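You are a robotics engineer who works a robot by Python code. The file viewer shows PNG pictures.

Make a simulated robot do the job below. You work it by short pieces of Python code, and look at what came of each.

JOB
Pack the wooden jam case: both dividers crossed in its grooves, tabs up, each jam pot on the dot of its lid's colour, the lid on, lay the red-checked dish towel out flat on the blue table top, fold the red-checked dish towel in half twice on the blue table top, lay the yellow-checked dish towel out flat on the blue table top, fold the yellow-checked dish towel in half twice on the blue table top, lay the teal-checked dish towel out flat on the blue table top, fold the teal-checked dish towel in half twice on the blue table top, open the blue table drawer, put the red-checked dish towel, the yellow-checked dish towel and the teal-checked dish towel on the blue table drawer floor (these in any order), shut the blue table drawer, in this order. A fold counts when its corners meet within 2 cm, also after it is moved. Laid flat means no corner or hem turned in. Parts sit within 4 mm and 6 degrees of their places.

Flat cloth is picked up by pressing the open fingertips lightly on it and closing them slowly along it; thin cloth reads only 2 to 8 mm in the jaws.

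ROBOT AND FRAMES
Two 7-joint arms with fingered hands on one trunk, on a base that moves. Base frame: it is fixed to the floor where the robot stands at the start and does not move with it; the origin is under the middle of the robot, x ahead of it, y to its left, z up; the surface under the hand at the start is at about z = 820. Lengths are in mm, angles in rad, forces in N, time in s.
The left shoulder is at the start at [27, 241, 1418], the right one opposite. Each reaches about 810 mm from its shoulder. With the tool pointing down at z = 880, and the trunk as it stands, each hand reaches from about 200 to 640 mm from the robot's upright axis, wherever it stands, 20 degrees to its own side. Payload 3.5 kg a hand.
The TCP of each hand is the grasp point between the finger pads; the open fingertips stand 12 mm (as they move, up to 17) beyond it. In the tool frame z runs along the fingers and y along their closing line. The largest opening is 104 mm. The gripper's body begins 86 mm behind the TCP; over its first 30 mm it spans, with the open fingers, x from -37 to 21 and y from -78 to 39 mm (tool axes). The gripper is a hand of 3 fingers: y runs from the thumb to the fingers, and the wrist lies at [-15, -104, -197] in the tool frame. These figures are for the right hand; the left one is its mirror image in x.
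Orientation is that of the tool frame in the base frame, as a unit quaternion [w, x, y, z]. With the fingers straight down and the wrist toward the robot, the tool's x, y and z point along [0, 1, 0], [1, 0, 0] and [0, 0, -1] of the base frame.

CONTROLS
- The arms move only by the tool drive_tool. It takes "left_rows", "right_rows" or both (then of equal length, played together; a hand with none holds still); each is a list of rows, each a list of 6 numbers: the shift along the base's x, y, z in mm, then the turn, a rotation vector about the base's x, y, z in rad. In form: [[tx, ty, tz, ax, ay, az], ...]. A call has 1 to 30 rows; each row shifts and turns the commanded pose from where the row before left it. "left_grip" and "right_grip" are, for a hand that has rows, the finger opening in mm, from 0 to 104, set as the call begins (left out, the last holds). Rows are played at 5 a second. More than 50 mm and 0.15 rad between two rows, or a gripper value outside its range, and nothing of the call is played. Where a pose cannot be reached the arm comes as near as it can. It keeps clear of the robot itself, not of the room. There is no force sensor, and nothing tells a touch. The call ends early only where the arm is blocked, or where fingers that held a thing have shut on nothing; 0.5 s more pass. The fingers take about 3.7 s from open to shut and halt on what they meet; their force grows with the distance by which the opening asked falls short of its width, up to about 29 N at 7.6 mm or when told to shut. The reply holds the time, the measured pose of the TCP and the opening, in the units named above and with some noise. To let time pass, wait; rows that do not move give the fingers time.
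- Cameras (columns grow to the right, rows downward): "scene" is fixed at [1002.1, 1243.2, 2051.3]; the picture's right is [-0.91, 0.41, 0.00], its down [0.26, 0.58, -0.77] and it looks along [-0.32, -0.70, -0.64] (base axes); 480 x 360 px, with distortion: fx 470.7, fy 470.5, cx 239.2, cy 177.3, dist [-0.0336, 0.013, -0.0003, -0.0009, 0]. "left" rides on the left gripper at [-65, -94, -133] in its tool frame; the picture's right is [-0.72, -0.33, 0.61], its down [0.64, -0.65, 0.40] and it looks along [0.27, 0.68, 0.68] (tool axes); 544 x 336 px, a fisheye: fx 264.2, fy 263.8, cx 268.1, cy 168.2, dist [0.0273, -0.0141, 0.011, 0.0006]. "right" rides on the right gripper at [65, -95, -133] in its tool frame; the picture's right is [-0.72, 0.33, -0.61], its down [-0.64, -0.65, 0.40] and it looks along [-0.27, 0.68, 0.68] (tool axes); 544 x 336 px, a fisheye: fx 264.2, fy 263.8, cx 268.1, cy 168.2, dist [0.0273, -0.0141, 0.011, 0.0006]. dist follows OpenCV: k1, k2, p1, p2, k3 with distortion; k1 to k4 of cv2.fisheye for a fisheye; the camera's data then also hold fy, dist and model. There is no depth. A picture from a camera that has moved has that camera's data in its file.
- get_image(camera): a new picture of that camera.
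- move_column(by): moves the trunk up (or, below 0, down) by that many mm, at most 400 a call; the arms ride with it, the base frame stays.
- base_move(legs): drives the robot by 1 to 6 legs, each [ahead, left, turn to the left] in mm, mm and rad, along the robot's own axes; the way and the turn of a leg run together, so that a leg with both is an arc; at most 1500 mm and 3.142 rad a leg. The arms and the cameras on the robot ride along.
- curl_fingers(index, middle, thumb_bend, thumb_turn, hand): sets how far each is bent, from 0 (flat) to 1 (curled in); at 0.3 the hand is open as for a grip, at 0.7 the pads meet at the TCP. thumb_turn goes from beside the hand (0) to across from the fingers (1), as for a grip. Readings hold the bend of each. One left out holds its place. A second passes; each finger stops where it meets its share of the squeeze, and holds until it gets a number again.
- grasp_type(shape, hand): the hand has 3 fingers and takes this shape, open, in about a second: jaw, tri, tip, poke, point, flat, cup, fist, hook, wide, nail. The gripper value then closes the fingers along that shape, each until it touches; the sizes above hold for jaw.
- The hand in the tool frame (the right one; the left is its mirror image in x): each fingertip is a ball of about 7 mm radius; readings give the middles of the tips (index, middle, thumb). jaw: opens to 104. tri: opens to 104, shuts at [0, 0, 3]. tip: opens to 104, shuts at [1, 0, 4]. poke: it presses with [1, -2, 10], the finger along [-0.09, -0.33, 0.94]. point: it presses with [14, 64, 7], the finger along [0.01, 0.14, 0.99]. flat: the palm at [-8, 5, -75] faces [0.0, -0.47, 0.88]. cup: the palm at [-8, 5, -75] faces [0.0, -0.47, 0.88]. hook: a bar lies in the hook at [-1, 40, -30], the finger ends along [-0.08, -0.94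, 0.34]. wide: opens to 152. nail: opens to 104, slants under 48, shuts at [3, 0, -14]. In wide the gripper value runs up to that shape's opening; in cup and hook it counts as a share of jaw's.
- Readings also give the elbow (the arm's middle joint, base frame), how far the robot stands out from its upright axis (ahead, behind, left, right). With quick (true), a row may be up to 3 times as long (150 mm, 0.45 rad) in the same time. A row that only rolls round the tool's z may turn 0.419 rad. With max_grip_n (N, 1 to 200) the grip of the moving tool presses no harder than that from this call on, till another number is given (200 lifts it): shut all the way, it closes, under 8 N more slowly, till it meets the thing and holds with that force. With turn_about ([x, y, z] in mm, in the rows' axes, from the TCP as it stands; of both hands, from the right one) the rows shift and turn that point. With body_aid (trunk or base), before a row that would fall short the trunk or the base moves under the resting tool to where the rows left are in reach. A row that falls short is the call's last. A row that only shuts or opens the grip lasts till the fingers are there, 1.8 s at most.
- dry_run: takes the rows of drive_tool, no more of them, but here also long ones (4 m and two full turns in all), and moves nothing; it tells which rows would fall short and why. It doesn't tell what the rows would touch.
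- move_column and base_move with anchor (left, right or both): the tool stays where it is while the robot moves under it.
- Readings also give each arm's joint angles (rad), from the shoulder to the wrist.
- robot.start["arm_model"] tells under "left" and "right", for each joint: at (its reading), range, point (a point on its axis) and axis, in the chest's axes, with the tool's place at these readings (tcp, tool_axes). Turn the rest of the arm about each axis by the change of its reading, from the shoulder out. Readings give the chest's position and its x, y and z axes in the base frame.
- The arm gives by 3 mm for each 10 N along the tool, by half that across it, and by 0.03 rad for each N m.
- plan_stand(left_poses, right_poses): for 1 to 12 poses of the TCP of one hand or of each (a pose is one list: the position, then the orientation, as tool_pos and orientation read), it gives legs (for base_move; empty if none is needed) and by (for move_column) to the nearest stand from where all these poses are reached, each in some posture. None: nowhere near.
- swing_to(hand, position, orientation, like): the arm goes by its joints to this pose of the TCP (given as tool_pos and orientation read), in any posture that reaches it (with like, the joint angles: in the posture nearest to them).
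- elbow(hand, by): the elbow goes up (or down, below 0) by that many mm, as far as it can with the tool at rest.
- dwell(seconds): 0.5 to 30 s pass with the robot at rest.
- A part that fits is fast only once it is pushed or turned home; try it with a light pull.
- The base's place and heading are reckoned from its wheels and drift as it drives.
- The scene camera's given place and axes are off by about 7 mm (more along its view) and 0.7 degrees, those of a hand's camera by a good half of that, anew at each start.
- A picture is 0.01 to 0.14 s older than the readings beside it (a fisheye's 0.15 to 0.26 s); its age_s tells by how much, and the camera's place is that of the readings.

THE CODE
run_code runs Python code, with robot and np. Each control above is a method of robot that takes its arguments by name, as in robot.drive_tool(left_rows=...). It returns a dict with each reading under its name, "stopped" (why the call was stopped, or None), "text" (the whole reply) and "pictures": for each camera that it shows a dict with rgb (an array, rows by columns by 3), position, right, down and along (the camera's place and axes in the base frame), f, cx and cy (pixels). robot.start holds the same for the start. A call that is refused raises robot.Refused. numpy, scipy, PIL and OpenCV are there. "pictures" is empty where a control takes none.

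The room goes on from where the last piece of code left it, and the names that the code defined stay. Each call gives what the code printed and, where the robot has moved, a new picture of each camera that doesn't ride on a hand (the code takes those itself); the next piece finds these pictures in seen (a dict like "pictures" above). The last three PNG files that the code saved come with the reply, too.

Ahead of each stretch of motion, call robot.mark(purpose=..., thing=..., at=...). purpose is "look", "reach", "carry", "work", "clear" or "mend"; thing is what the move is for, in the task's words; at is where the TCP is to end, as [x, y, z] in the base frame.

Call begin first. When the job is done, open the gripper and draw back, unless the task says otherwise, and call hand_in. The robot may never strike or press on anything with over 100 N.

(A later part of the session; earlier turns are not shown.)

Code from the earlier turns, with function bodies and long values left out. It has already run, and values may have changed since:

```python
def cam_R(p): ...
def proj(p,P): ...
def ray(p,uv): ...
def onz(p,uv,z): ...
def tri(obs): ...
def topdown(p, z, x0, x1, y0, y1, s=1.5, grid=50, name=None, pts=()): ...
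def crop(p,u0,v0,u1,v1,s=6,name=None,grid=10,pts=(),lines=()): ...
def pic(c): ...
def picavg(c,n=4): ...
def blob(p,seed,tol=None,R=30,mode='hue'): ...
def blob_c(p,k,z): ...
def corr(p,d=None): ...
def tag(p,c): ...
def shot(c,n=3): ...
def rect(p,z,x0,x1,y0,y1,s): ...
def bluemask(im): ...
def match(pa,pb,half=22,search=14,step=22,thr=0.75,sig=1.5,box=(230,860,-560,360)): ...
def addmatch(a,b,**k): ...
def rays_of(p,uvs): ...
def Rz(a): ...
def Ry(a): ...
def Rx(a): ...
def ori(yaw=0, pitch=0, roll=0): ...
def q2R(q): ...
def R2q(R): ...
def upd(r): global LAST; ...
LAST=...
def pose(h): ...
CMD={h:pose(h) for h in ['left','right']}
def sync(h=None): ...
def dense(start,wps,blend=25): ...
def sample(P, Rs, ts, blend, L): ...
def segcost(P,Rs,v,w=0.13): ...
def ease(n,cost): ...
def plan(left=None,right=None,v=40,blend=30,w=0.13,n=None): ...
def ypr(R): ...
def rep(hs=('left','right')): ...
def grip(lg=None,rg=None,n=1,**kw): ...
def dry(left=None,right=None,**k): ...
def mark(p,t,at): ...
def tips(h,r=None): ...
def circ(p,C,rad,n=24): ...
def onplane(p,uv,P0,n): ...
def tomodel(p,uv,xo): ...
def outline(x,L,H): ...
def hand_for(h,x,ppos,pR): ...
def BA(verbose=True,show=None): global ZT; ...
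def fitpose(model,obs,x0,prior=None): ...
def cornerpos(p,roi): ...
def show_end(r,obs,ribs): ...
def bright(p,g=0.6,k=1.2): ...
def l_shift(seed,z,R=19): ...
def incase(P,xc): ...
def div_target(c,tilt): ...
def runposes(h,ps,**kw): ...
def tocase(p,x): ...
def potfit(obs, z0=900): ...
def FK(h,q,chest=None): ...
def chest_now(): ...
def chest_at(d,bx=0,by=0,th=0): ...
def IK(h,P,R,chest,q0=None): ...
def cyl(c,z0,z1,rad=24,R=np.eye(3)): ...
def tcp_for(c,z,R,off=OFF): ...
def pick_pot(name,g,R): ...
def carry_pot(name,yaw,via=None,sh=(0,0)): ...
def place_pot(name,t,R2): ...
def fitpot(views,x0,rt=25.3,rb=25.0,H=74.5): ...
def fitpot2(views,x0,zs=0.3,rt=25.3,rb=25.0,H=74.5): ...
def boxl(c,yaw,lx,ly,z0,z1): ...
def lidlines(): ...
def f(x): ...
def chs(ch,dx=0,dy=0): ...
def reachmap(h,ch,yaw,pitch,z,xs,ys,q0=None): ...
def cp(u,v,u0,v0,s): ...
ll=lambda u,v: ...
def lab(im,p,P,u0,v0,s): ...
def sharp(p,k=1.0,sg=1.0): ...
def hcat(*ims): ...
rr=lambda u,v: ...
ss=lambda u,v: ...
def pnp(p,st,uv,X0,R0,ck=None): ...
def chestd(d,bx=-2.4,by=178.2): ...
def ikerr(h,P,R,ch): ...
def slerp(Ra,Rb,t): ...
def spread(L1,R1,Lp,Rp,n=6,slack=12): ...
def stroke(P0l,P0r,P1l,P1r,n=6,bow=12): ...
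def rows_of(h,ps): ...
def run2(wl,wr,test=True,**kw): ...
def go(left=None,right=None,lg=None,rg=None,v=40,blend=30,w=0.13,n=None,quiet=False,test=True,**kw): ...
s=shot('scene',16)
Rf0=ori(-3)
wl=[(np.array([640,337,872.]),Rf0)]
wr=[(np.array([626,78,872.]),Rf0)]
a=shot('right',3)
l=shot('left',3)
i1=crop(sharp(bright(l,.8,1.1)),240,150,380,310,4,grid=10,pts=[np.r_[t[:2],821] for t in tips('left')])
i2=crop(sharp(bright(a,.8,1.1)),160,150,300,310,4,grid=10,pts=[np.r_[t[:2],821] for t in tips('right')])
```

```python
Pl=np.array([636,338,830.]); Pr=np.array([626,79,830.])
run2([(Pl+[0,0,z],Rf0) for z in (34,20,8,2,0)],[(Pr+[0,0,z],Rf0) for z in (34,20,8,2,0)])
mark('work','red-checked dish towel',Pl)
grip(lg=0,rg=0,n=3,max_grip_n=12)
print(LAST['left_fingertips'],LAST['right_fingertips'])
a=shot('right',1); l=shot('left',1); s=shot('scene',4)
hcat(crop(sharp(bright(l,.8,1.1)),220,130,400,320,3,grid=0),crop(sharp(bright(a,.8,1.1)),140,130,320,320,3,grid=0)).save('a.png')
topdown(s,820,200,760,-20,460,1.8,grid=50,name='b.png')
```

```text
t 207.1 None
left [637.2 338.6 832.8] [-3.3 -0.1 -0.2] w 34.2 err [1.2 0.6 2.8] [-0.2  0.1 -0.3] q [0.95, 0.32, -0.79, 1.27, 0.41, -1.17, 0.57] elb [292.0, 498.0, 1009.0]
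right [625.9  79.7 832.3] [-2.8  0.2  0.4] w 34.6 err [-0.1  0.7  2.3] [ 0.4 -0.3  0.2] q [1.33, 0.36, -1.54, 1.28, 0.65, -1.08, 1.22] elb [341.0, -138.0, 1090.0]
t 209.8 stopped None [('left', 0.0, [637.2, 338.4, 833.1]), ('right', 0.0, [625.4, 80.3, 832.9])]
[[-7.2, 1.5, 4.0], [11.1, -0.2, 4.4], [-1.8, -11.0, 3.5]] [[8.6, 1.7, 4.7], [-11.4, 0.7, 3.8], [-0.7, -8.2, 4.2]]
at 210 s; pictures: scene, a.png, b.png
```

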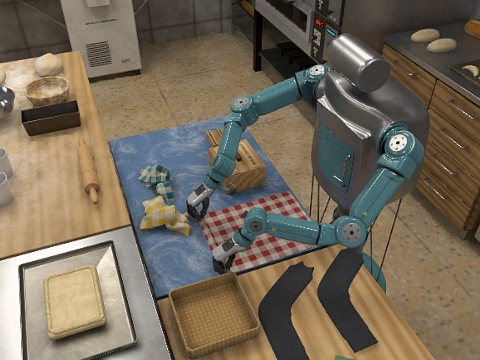

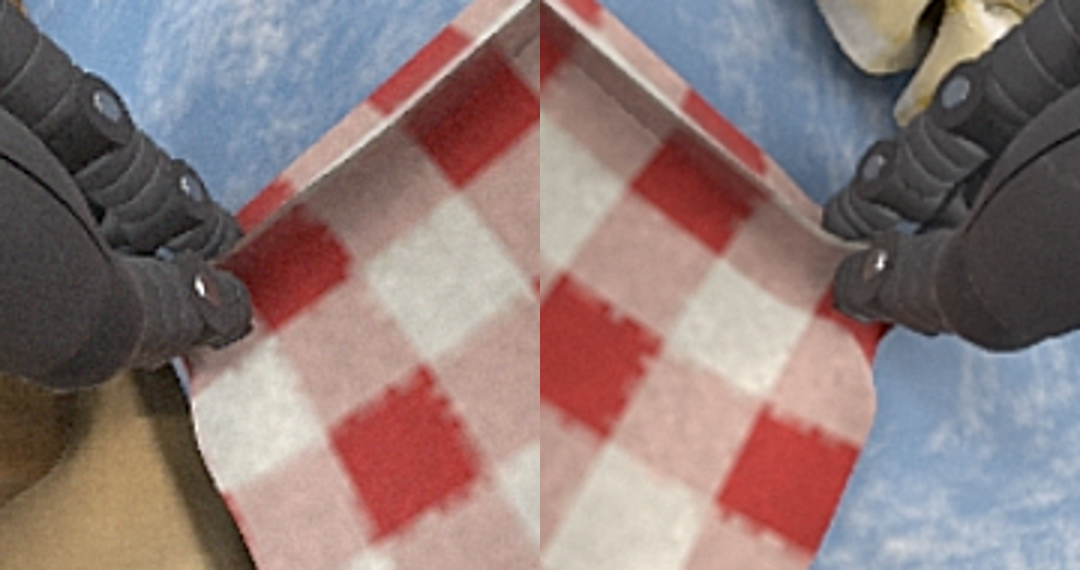

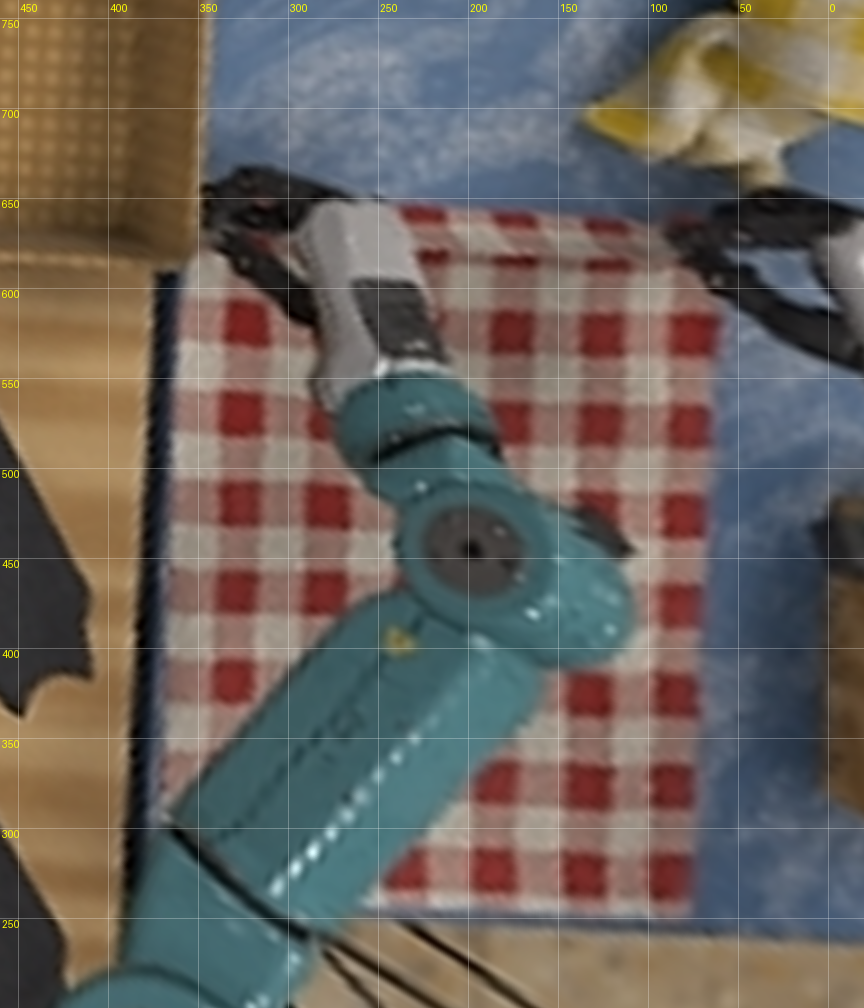

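```python
def arc(P0,P1,R0,R1,h,n=10,pw=0.8):
    P0=np.array(P0,float);P1=np.array(P1,float); out=[]
    for t in np.linspace(0,1,n+1)[1:]:
        u=0.5*t+0.5*(1-np.cos(np.pi*t))/2
        out.append((P0+(P1-P0)*u+[0,0,h*np.sin(np.pi*t)**pw if t<1 else 0],slerp(R0,R1,u)))
    return out
RLf,RRf=ori(-15,8,-8),ori(22,0,12)
wl=arc(CMD['left'][0],[326,353,846],Rf0,RLf,125); wr=arc(CMD['right'][0],[313,95,846],Rf0,RRf,125)
mark('work','red-checked dish towel',[320,353,840])
go(left=wl,right=wr,v=24,blend=15)
a=shot('right',2); l=shot('left',2); s=shot('scene',4)
crop(a,0,0,544,336,2,'a.png',grid=0); topdown(s,822,200,600,-20,460,2,grid=50,name='b.png'); crop(l,0,0,544,336,2,'c.png',grid=0)
```

```text
Traceback (most recent call last):
  File "code161", line 10, in <module>
    go(left=wl,right=wr,v=24,blend=15)
    ~~^^^^^^^^^^^^^^^^^^^^^^^^^^^^^^^^
  File "code155", line 8, in go
    if 'every row' not in t: raise RuntimeError('NOT RUN: '+t)
                             ^^^^^^^^^^^^^^^^^^^^^^^^^^^^^^^^^
RuntimeError: NOT RUN: left hand would fall short: row 14, 15, 16, 17 (row 14: joint 4 at its end (1 is at the shoulder); short by 9.0 mm and 0.0 rad; the last pose is in reach with the trunk moved by 50.0 mm; with body_aid the robot looks for a place from which the rows are in reach)
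right hand would fall short: row 16, 17 (row 16: joint 4 at its end (1 is at the shoulder); short by 16.0 mm and 0.017 rad; another posture of the arm reaches the last pose; with body_aid the robot looks for a place from which the rows are in reach)
left fingertips at the last pose, as now bent (base frame): [[327.0, 346.0, 844.0], [330.0, 363.0, 841.0], [316.0, 355.0, 841.0]]
right fingertips at the last pose, as now bent (base frame): [[312.0, 103.0, 844.0], [318.0, 87.0, 840.0], [306.0, 91.0, 842.0]]
at 210 s; pictures: scene
```

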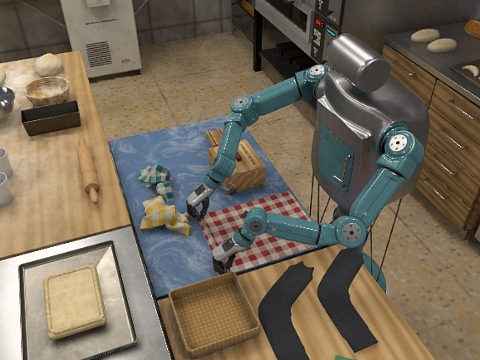

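```python
for RLf,RRf in ((ori(-15,3,-22),ori(20,0,25)),(ori(-15,5,-30),ori(20,3,32)),(ori(-5,0,-25),ori(8,0,30))):
    wl=arc(CMD['left'][0],[326,353,846],Rf0,RLf,115,pw=1.0); wr=arc(CMD['right'][0],[313,95,846],Rf0,RRf,115,pw=1.0)
    dry(left=wl+[(np.array([316,353,841.]),RLf)],right=wr+[(np.array([303,95,841.]),RRf)],v=24,blend=15)
```

```text
19 every row is in reach
left fingertips at the last pose, as now bent (base frame): [[316.0, 345.0, 840.0], [319.0, 362.0, 833.0], [306.0, 354.0, 837.0]]
right fingertips at the last pose, as now bent (base frame): [[302.0, 103.0, 841.0], [307.0, 88.0, 833.0], [295.0, 92.0, 837.0]]
19 every row is in reach
left fingertips at the last pose, as now bent (base frame): [[316.0, 345.0, 842.0], [319.0, 360.0, 832.0], [306.0, 353.0, 837.0]]
right fingertips at the last pose, as now bent (base frame): [[302.0, 103.0, 842.0], [307.0, 89.0, 832.0], [295.0, 93.0, 836.0]]
19 right hand would fall short: row 15 (row 15: joint 4 at its end (1 is at the shoulder); short by 20.0 mm and 0.017 rad; another posture of the arm reaches the last pose; with body_aid the robot looks for a place from which the rows are in reach)
left fingertips at the last pose, as now bent (base frame): [[318.0, 345.0, 841.0], [317.0, 361.0, 833.0], [305.0, 352.0, 838.0]]
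right fingertips at the last pose, as now bent (base frame): [[304.0, 103.0, 841.0], [305.0, 88.0, 832.0], [295.0, 94.0, 837.0]]
at 210 s; pictures: scene
```

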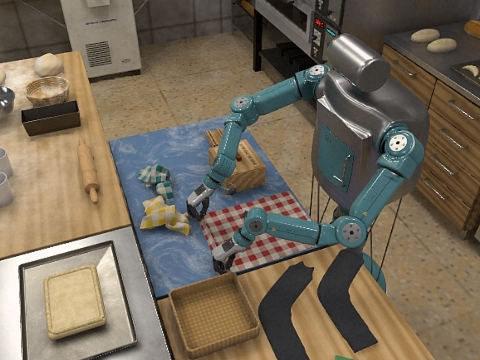

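```python
RLf,RRf=ori(-15,3,-22),ori(20,0,25)
wl=arc(CMD['left'][0],[326,353,846],Rf0,RLf,115,pw=1.0); wr=arc(CMD['right'][0],[313,95,846],Rf0,RRf,115,pw=1.0)
mark('work','red-checked dish towel',[320,353,840])
go(left=wl,right=wr,v=24,blend=15)
a=shot('right',2); l=shot('left',2); s=shot('scene',4)
crop(a,0,0,544,336,2,'a.png',grid=0); topdown(s,822,200,600,-20,460,2,grid=50,name='b.png'); crop(l,0,0,544,336,2,'c.png',grid=0)
```

```text
t 214.2 rows 19 stopped None
left [326.2 353.4 846.8] [-15.1   2.6 -21.9] w 0.0 err [0.2 0.4 0.8] [ 0.2  0.3 -0.1] q [-0.14, 0.98, -0.33, 2.45, 0.59, -0.88, 0.76] elb [42.0, 665.0, 1019.0]
right [312.6  95.9 846.6] [20.1  0.2 24.9] w 0.0 err [-0.4  0.9  0.6] [ 0.  -0.2  0.1] q [0.92, 1.02, -1.56, 2.44, 0.26, -0.88, 1.48] elb [197.0, -302.0, 1067.0]
at 214 s; pictures: scene, a.png, b.png, c.png
```

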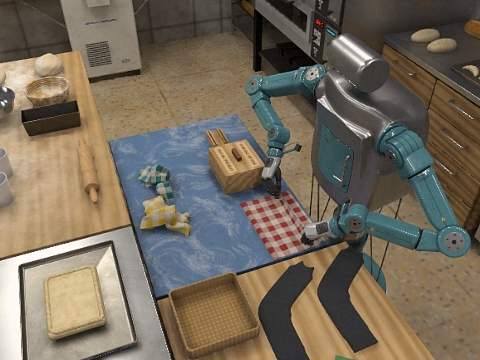

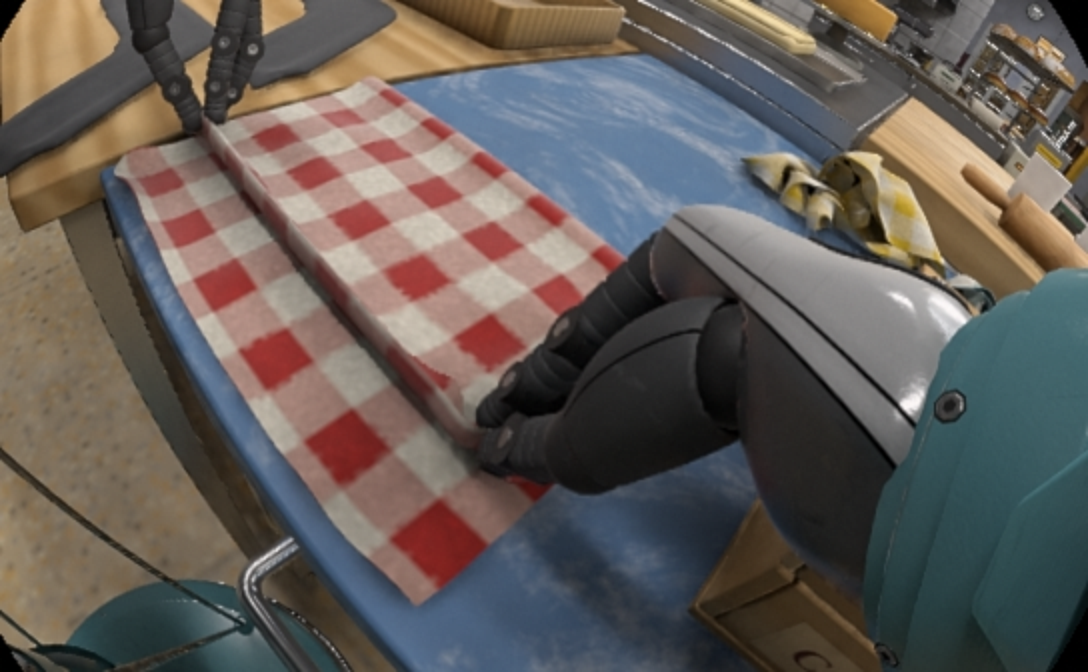

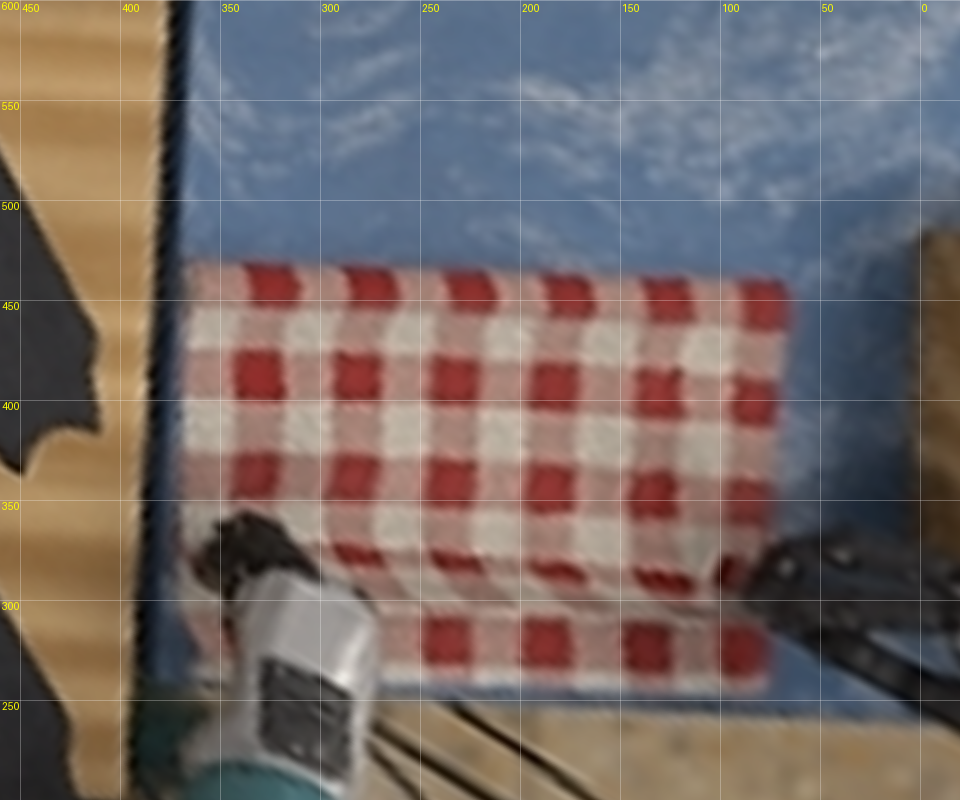

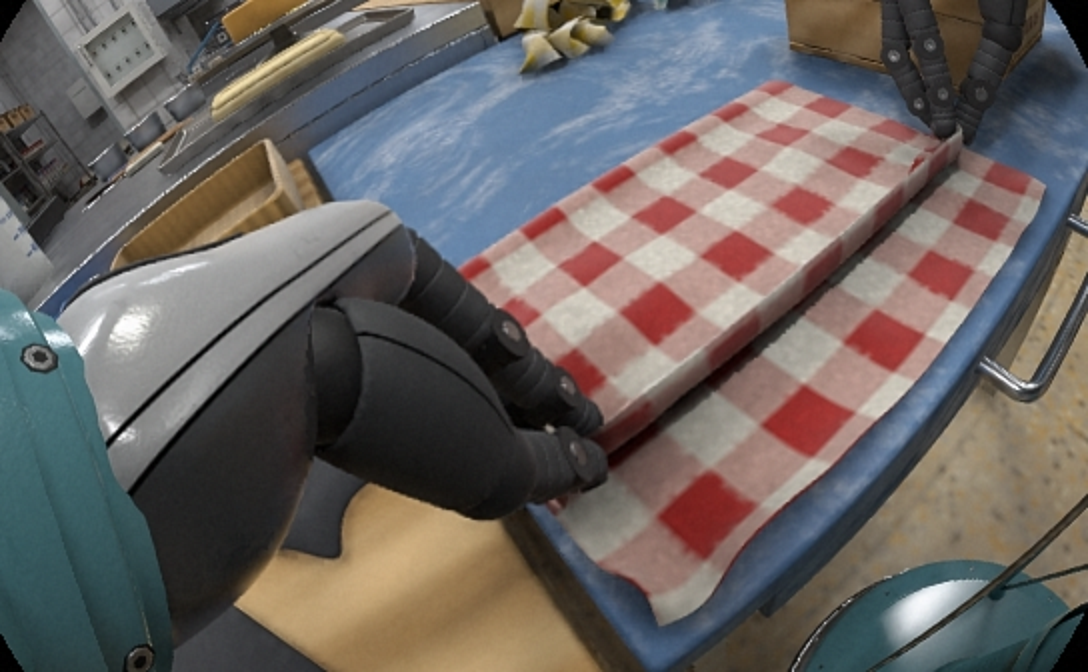

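```python
topdown(l,823,230,490,50,400,3,grid=20,name='a.png'); topdown(a,823,230,490,50,400,3,grid=20,name='b.png')
print(tri([(l,(354,104.5)),(a,(205.5,138))]))
```

```text
(array([384. , 208.9, 803.9]), [[10.6, 10.9], [8.4, -12.1]])
at 214 s; pictures: a.png, b.png
```

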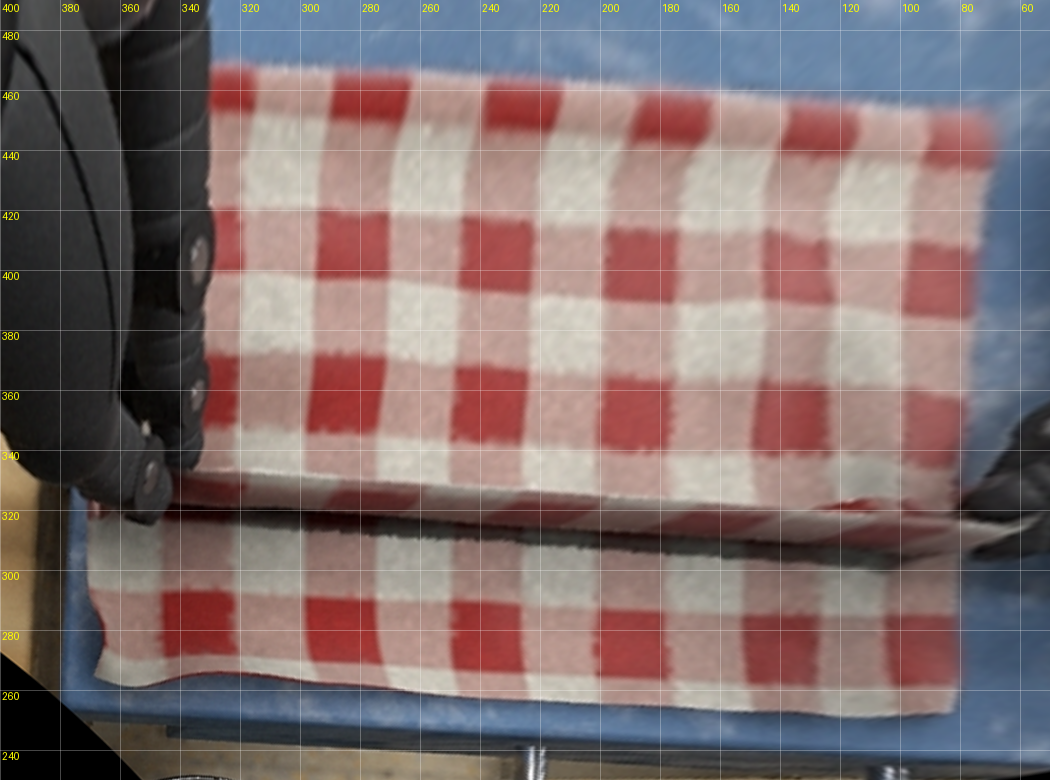

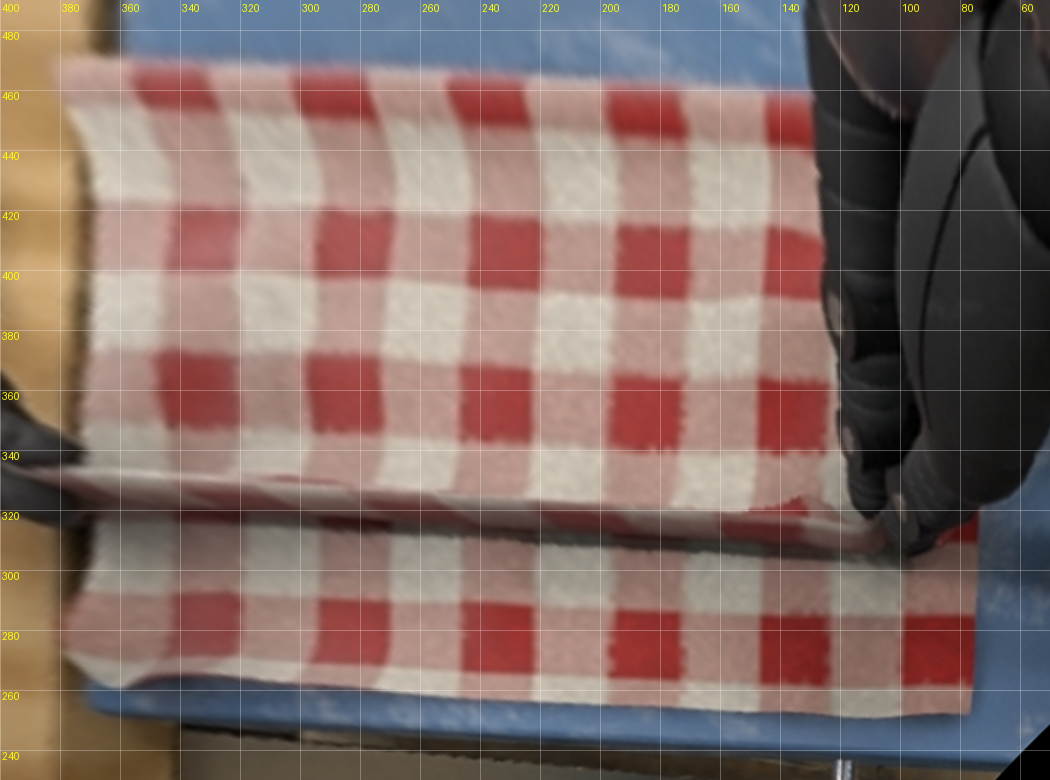

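```python
mark('clear','red-checked dish towel',[313,95,846])
grip(lg=60,rg=60,n=2)
a=shot('right',2); l=shot('left',2); s=shot('scene',4)
crop(a,0,0,400,336,2,'a.png',grid=0); topdown(s,822,200,600,-20,460,2,grid=50,name='b.png'); crop(l,180,0,544,336,2,'c.png',grid=0)
```

```text
t 215.5 stopped None [('left', 59.4, [326.4, 353.2, 846.7]), ('right', 58.8, [313.1, 95.1, 846.5])]
at 216 s; pictures: scene, a.png, b.png, c.png
```

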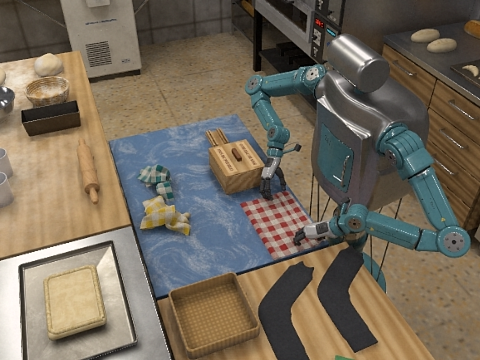

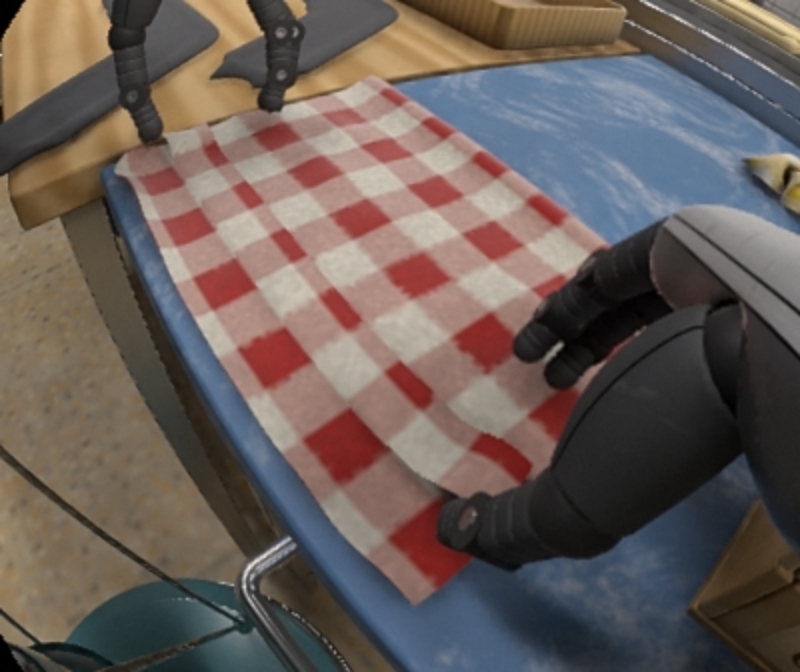

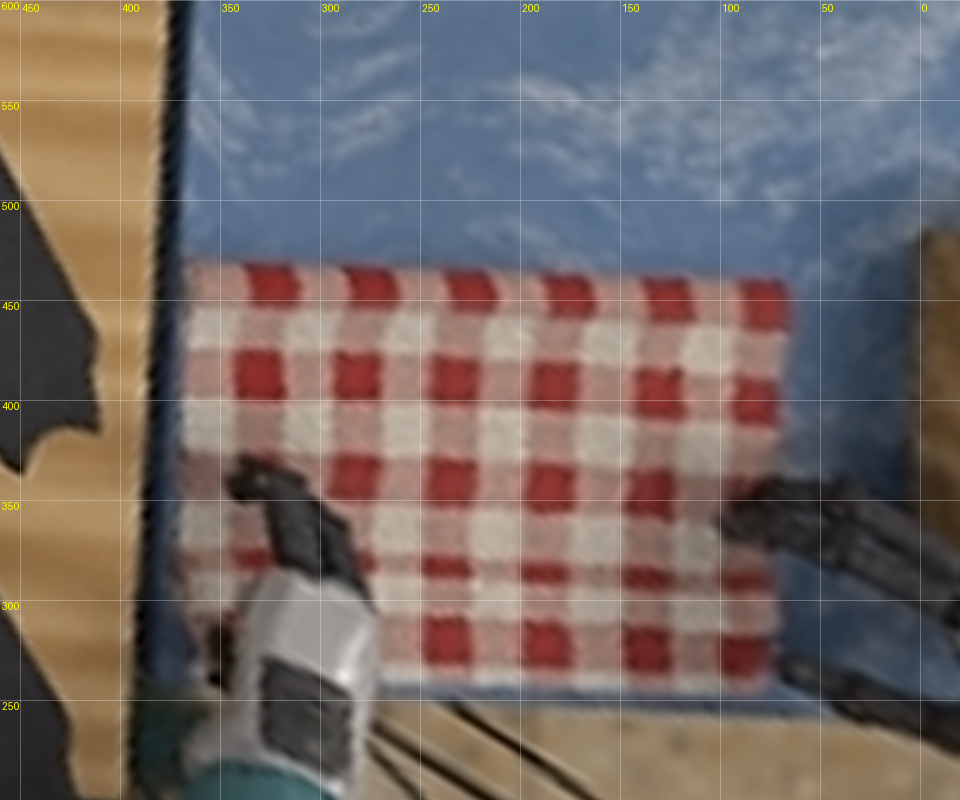

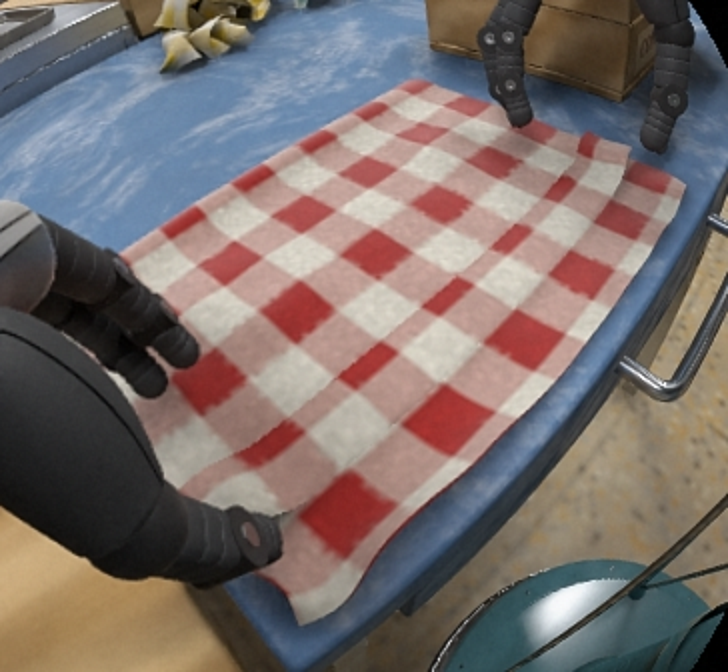

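```python
a=shot('right',4); l=shot('left',4); s=shot('scene',12)
hcat(crop(sharp(bright(a,.8,1.1)),185,175,285,275,6,grid=10),crop(sharp(bright(l,.8,1.1)),455,50,515,115,9,grid=10)).save('a.png')
hcat(crop(sharp(bright(l,.8,1.1)),255,195,355,300,6,grid=10),crop(sharp(bright(a,.8,1.1)),65,45,130,110,8,grid=10)).save('b.png')
crop(sharp(bright(s,.8,1.1)),255,185,330,255,14,'c.png',grid=5)
```

```text
at 216 s; pictures: a.png, b.png, c.png
```

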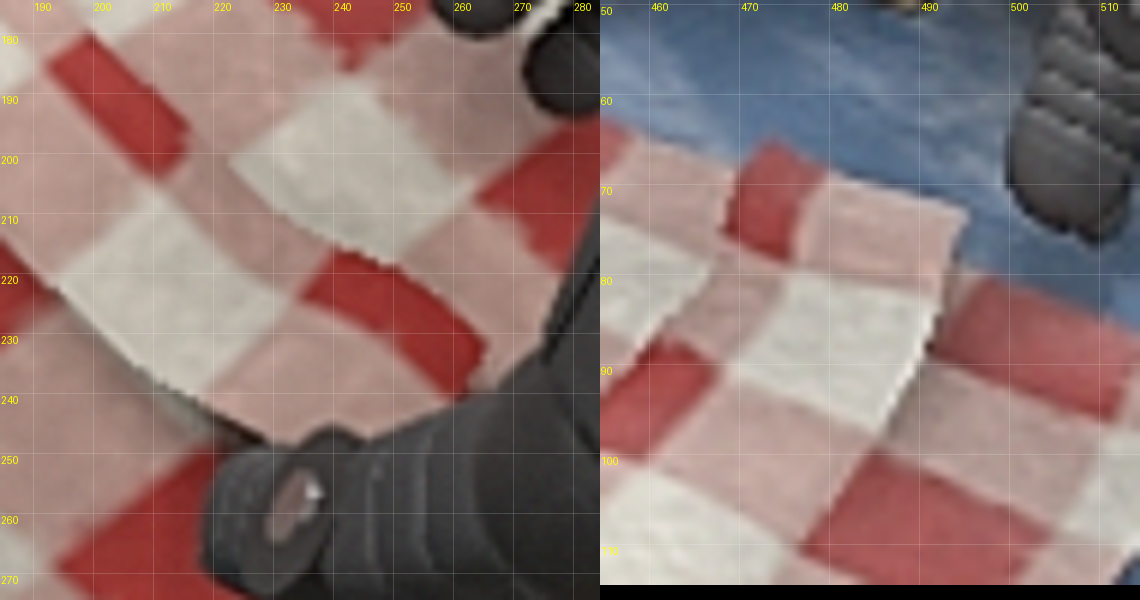

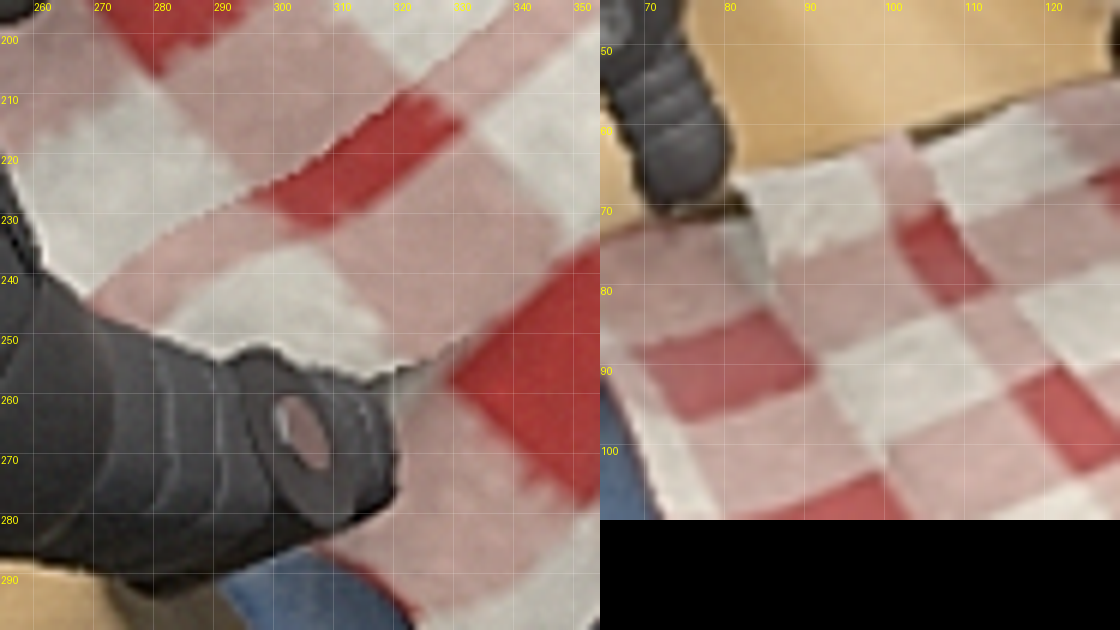

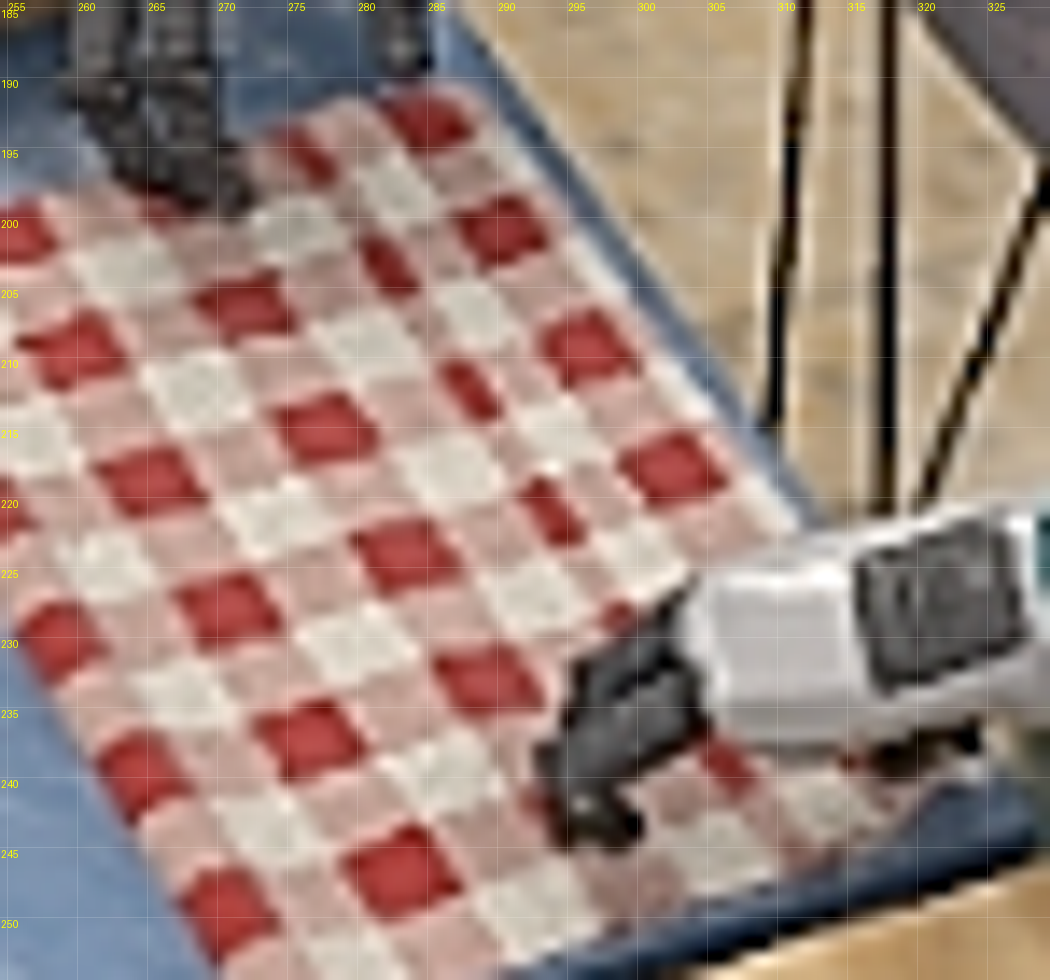

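```python
for k,(ua,ul) in {'R hem corner':((265.5,232),(473,65)),'R red in':((239.7,215.5),(467.5,74.5)),'R red in2':((233.5,224),(475,78.7)),'R crease':((217,241),(491,82.5)),'R crease2':((193,222),(485,98)),
 'R hem2':((216,196),(462,87)),'R hem3':((199.5,179.5),(452,96)),'top layer':((243.3,187),(451,72)),
 'L hem':((106.3,70.3),(296,225.5)),'L hem in':((101,73),(305,233.5)),'L hem2':((113.8,80),(323.5,209)),'L hem2in':((107.5,83),(331.7,215))}.items(): print(k,tri([(a,ua),(l,ul)]))
print(onz(a,(102,60.5),826),onz(a,(102,60.5),830),onz(a,(81,66.5),828),onz(l,(495.5,73),828))
```

```text
R hem corner (array([316.1,  83. , 831. ]), [[0.1, -0.1], [0.1, 0.1]])
R red in (array([313.7, 105.4, 829. ]), [[0.7, -0.8], [0.5, 0.5]])
R red in2 (array([305.3, 104. , 827. ]), [[0.1, -0.1], [0.1, 0.1]])
R crease (array([286.6, 101.8, 828.8]), [[0.6, -0.6], [0.4, 0.4]])
R crease2 (array([285.1, 125.5, 823.1]), [[-0.2, 0.2], [-0.1, -0.1]])
R hem2 (array([311.4, 129.6, 827.2]), [[-0.5, 0.5], [-0.4, -0.4]])
R hem3 (array([313.2, 150.2, 825.8]), [[0.1, -0.1], [0.1, 0.1]])
top layer (array([329.8, 119.6, 833.7]), [[-0.7, 0.7], [-0.5, -0.5]])
L hem (array([323.9, 346.3, 827.1]), [[0.5, -0.5], [0.8, 1.0]])
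L hem in (array([315.8, 345.6, 826.1]), [[0.1, -0.1], [0.2, 0.2]])
L hem2 (array([322.7, 323.2, 824.2]), [[-0.2, 0.2], [-0.2, -0.3]])
L hem2in (array([314.4, 322.5, 824. ]), [[0.0, -0.0], [0.1, 0.1]])
[328.82705434 375.26372904 826.        ] [326.2970518  367.86315814 830.        ] [299.3720841  375.10989265 828.        ] [289.449292    75.78659859 828.        ]
at 216 s; pictures: none, as the robot has not moved
```

```python
def twopoint(h,yaw,roll,th_xy,zt,zf):
    F=np.array(LAST[h+'_fingertips']); 
    def f(p):
        R=ori(yaw,p,roll); return min((R@F[0])[2],(R@F[1])[2])-(R@F[2])[2]-(zf-zt)
    from scipy.optimize import brentq
    p=brentq(f,-30,30); R=ori(yaw,p,roll); P=np.r_[th_xy,zt]-R@F[2]
    print(h,'pitch',round(p,1),(P+F@R.T).round(1).tolist()); return P,R
Pr,Rr2=twopoint('right',14,20,[277.5,128],826.4,828.8)
Pl,Rl2=twopoint('left',-14,-15,[286,320],826.4,828.8)
wl=[(Pl+[0,0,9],Rl2),(Pl,Rl2)]; wr=[(Pr+[0,0,9],Rr2),(Pr,Rr2)]
mark('mend','red-checked dish towel',Pr)
go(left=wl,right=wr,v=12,blend=4)
print(tips('left').round(1),tips('right').round(1),LAST['left_bend'],LAST['right_bend'])
a=shot('right',2); l=shot('left',2)
hcat(crop(l,200,100,420,310,3,grid=0),crop(a,120,100,320,310,3,grid=0)).save('a.png')
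```

```text
right pitch 5.8 [[349.2, 151.9, 834.6], [353.7, 136.1, 828.8], [277.5, 128.0, 826.4]]
left pitch 4.9 [[357.8, 296.4, 833.8], [362.5, 312.0, 828.8], [286.0, 320.0, 826.4]]
t 217.2 rows 6 stopped None
left [324.6 311.9 835.6] [-14.2   4.6 -15.2] w 59.2 err [1.  0.3 3.1] [-0.2  0.3 -0.2] q [-0.06, 0.74, -0.52, 2.48, 0.25, -1.12, 0.75] elb [44.0, 612.0, 961.0]
right [315.  135.9 835.8] [13.9  5.6 20.2] w 58.8 err [0.1 0.1 3. ] [ 0.1  0.1 -0. ] q [0.8, 0.78, -1.57, 2.43, -0.04, -1.2, 1.6] elb [213.0, -253.0, 1011.0]
[[358.7 296.6 836.8]
 [363.5 312.2 831.7]
 [287.  320.4 829.7]] [[349.3 152.  837.6]
 [353.9 136.2 831.7]
 [278.5 127.7 830. ]] [0.47, 0.47, 0.47, 1.0] [0.47, 0.47, 0.49, 1.0]
at 217 s; pictures: scene, a.png
```

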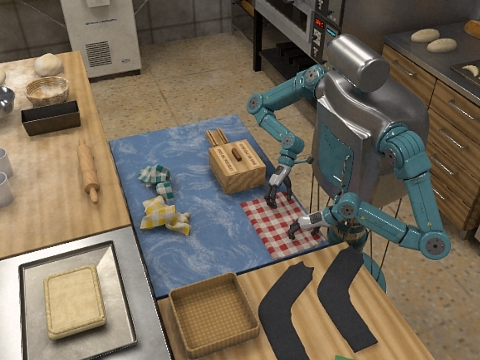

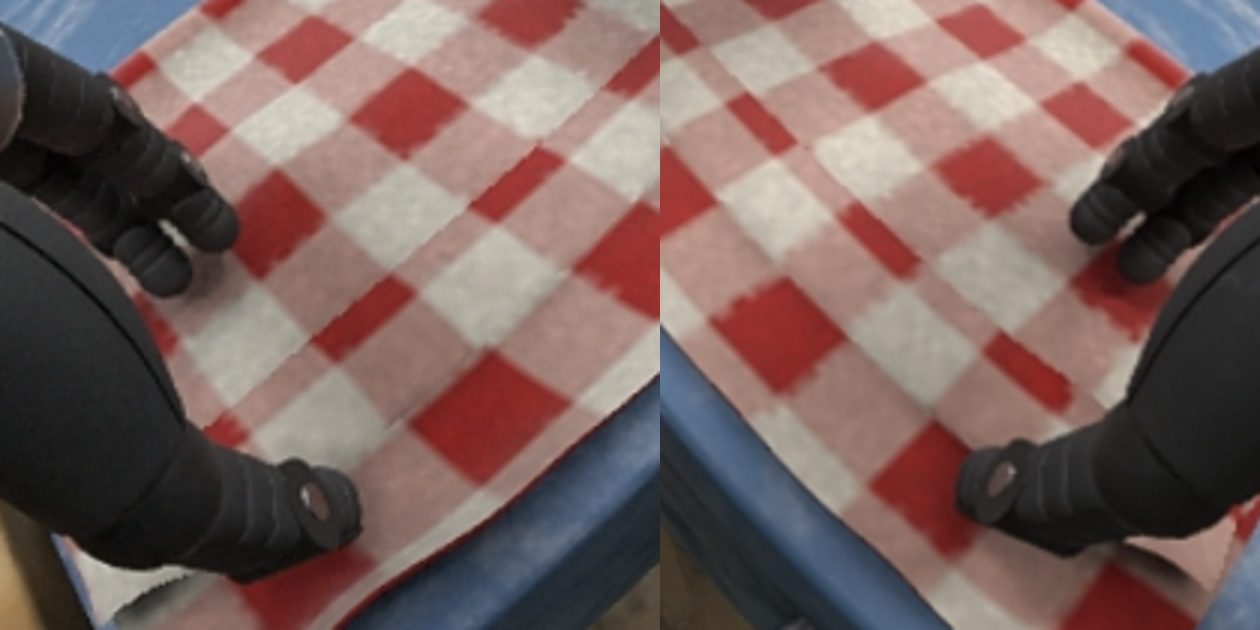

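```python
def tilt_about_thumb(h,dp,dz=0):
    P,R=CMD[h]; th=P+R@np.array(LAST[h+'_fingertips'][2]); y,p,r=ypr(R); R2=ori(y,p+dp,r)
    return th+[0,0,dz]-R2@np.array(LAST[h+'_fingertips'][2]),R2
run2([tilt_about_thumb('left',-1.6,1.0)],[tilt_about_thumb('right',-1.6,1.0)])
print(tips('left').round(1),tips('right').round(1))
for h in ('right','left'):
    r=upd(robot.curl_fingers(index=0.66,middle=0.66,hand=h)); print(r['stopped'],r['t'],r[h+'_bend'],tips(h).round(1).tolist())
a=shot('right',1); l=shot('left',1)
crop(a,0,0,400,336,2,'a.png',grid=0); crop(l,180,0,544,336,2,'c.png',grid=0)
```

```text
t 217.9 None
left [324.4 312.  834.5] [-14.5   3.  -14.8] w 59.0 err [0.6 0.4 2.1] [ 0.3  0.3 -0.5] q [-0.04, 0.73, -0.53, 2.48, 0.28, -1.17, 0.75] elb [50.0, 610.0, 959.0]
right [314.8 136.  835.3] [14.2  4.  20. ] w 61.1 err [-0.2  0.2  2.5] [-0.   0.2  0.2] q [0.82, 0.78, -1.56, 2.42, 0.01, -1.21, 1.59] elb [217.0, -251.0, 1013.0]
[[358.4 296.5 834.6]
 [363.2 312.2 829.6]
 [288.4 320.8 829.9]] [[349.1 152.2 836. ]
 [353.5 136.4 830.1]
 [278.2 127.7 830.5]]
None 219.2 [0.6, 0.55, 0.46, 1.0] [[332.5, 148.0, 835.2], [343.5, 134.9, 828.5], [280.7, 128.4, 829.4]]
None 220.6 [0.59, 0.53, 0.47, 1.0] [[343.7, 298.6, 834.7], [354.6, 313.6, 827.8], [287.9, 320.0, 830.8]]
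at 221 s; pictures: scene, a.png, c.png
```

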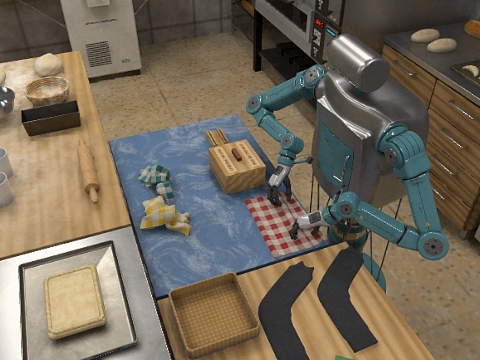

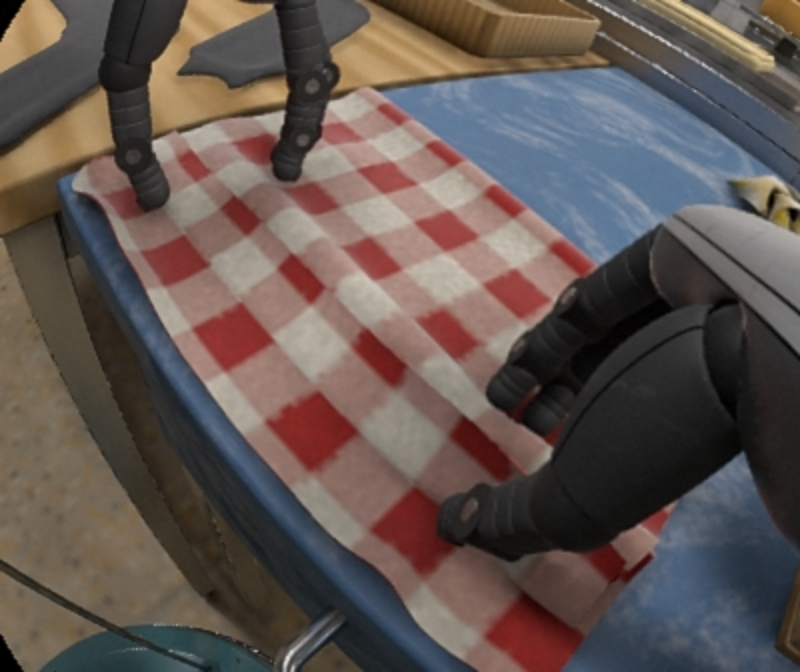

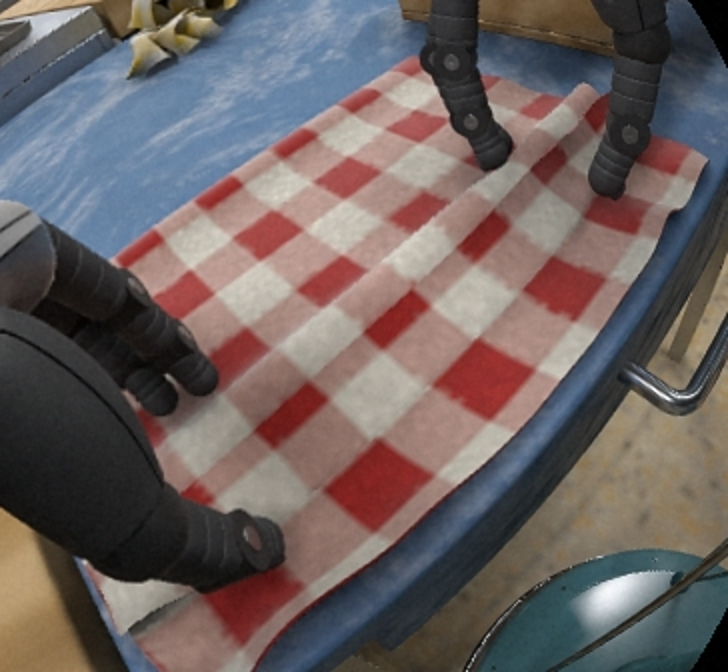

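```python
r=upd(robot.dwell(seconds=0.5)); print(r['left_bend'],r['right_bend'],tips('left').round(1).tolist(),tips('right').round(1).tolist()); rep()
a=shot('right',2); l=shot('left',2); s=shot('scene',6)
crop(sharp(a),120,130,350,336,5,'a.png',grid=10); crop(sharp(l),400,20,544,140,7,'c.png',grid=10);topdown(s,822,200,600,-20,460,2,grid=50,name='b.png')
```

```text
[0.66, 0.56, 0.48, 1.0] [0.66, 0.65, 0.5, 1.0] [[336.7, 301.2, 833.3], [350.7, 313.6, 829.2], [287.6, 320.0, 830.3]] [[325.5, 146.7, 834.4], [330.0, 131.6, 828.6], [279.8, 128.2, 829.0]]
left [325.4 310.8 835.8] [-14.5   3.8 -14.9] w 37.6 err [ 1.6 -0.8  3.4] [ 0.  -0.5 -0.5] q [-0.04, 0.73, -0.53, 2.48, 0.26, -1.15, 0.75] elb [49.0, 610.0, 959.0]
right [315.4 136.5 835.5] [14.1  4.4 20.1] w 34.0 err [0.4 0.7 2.7] [ 0.1 -0.2  0.1] q [0.81, 0.78, -1.56, 2.42, 0.0, -1.21, 1.59] elb [216.0, -251.0, 1012.0]
at 221 s; pictures: scene, a.png, c.png, b.png
```

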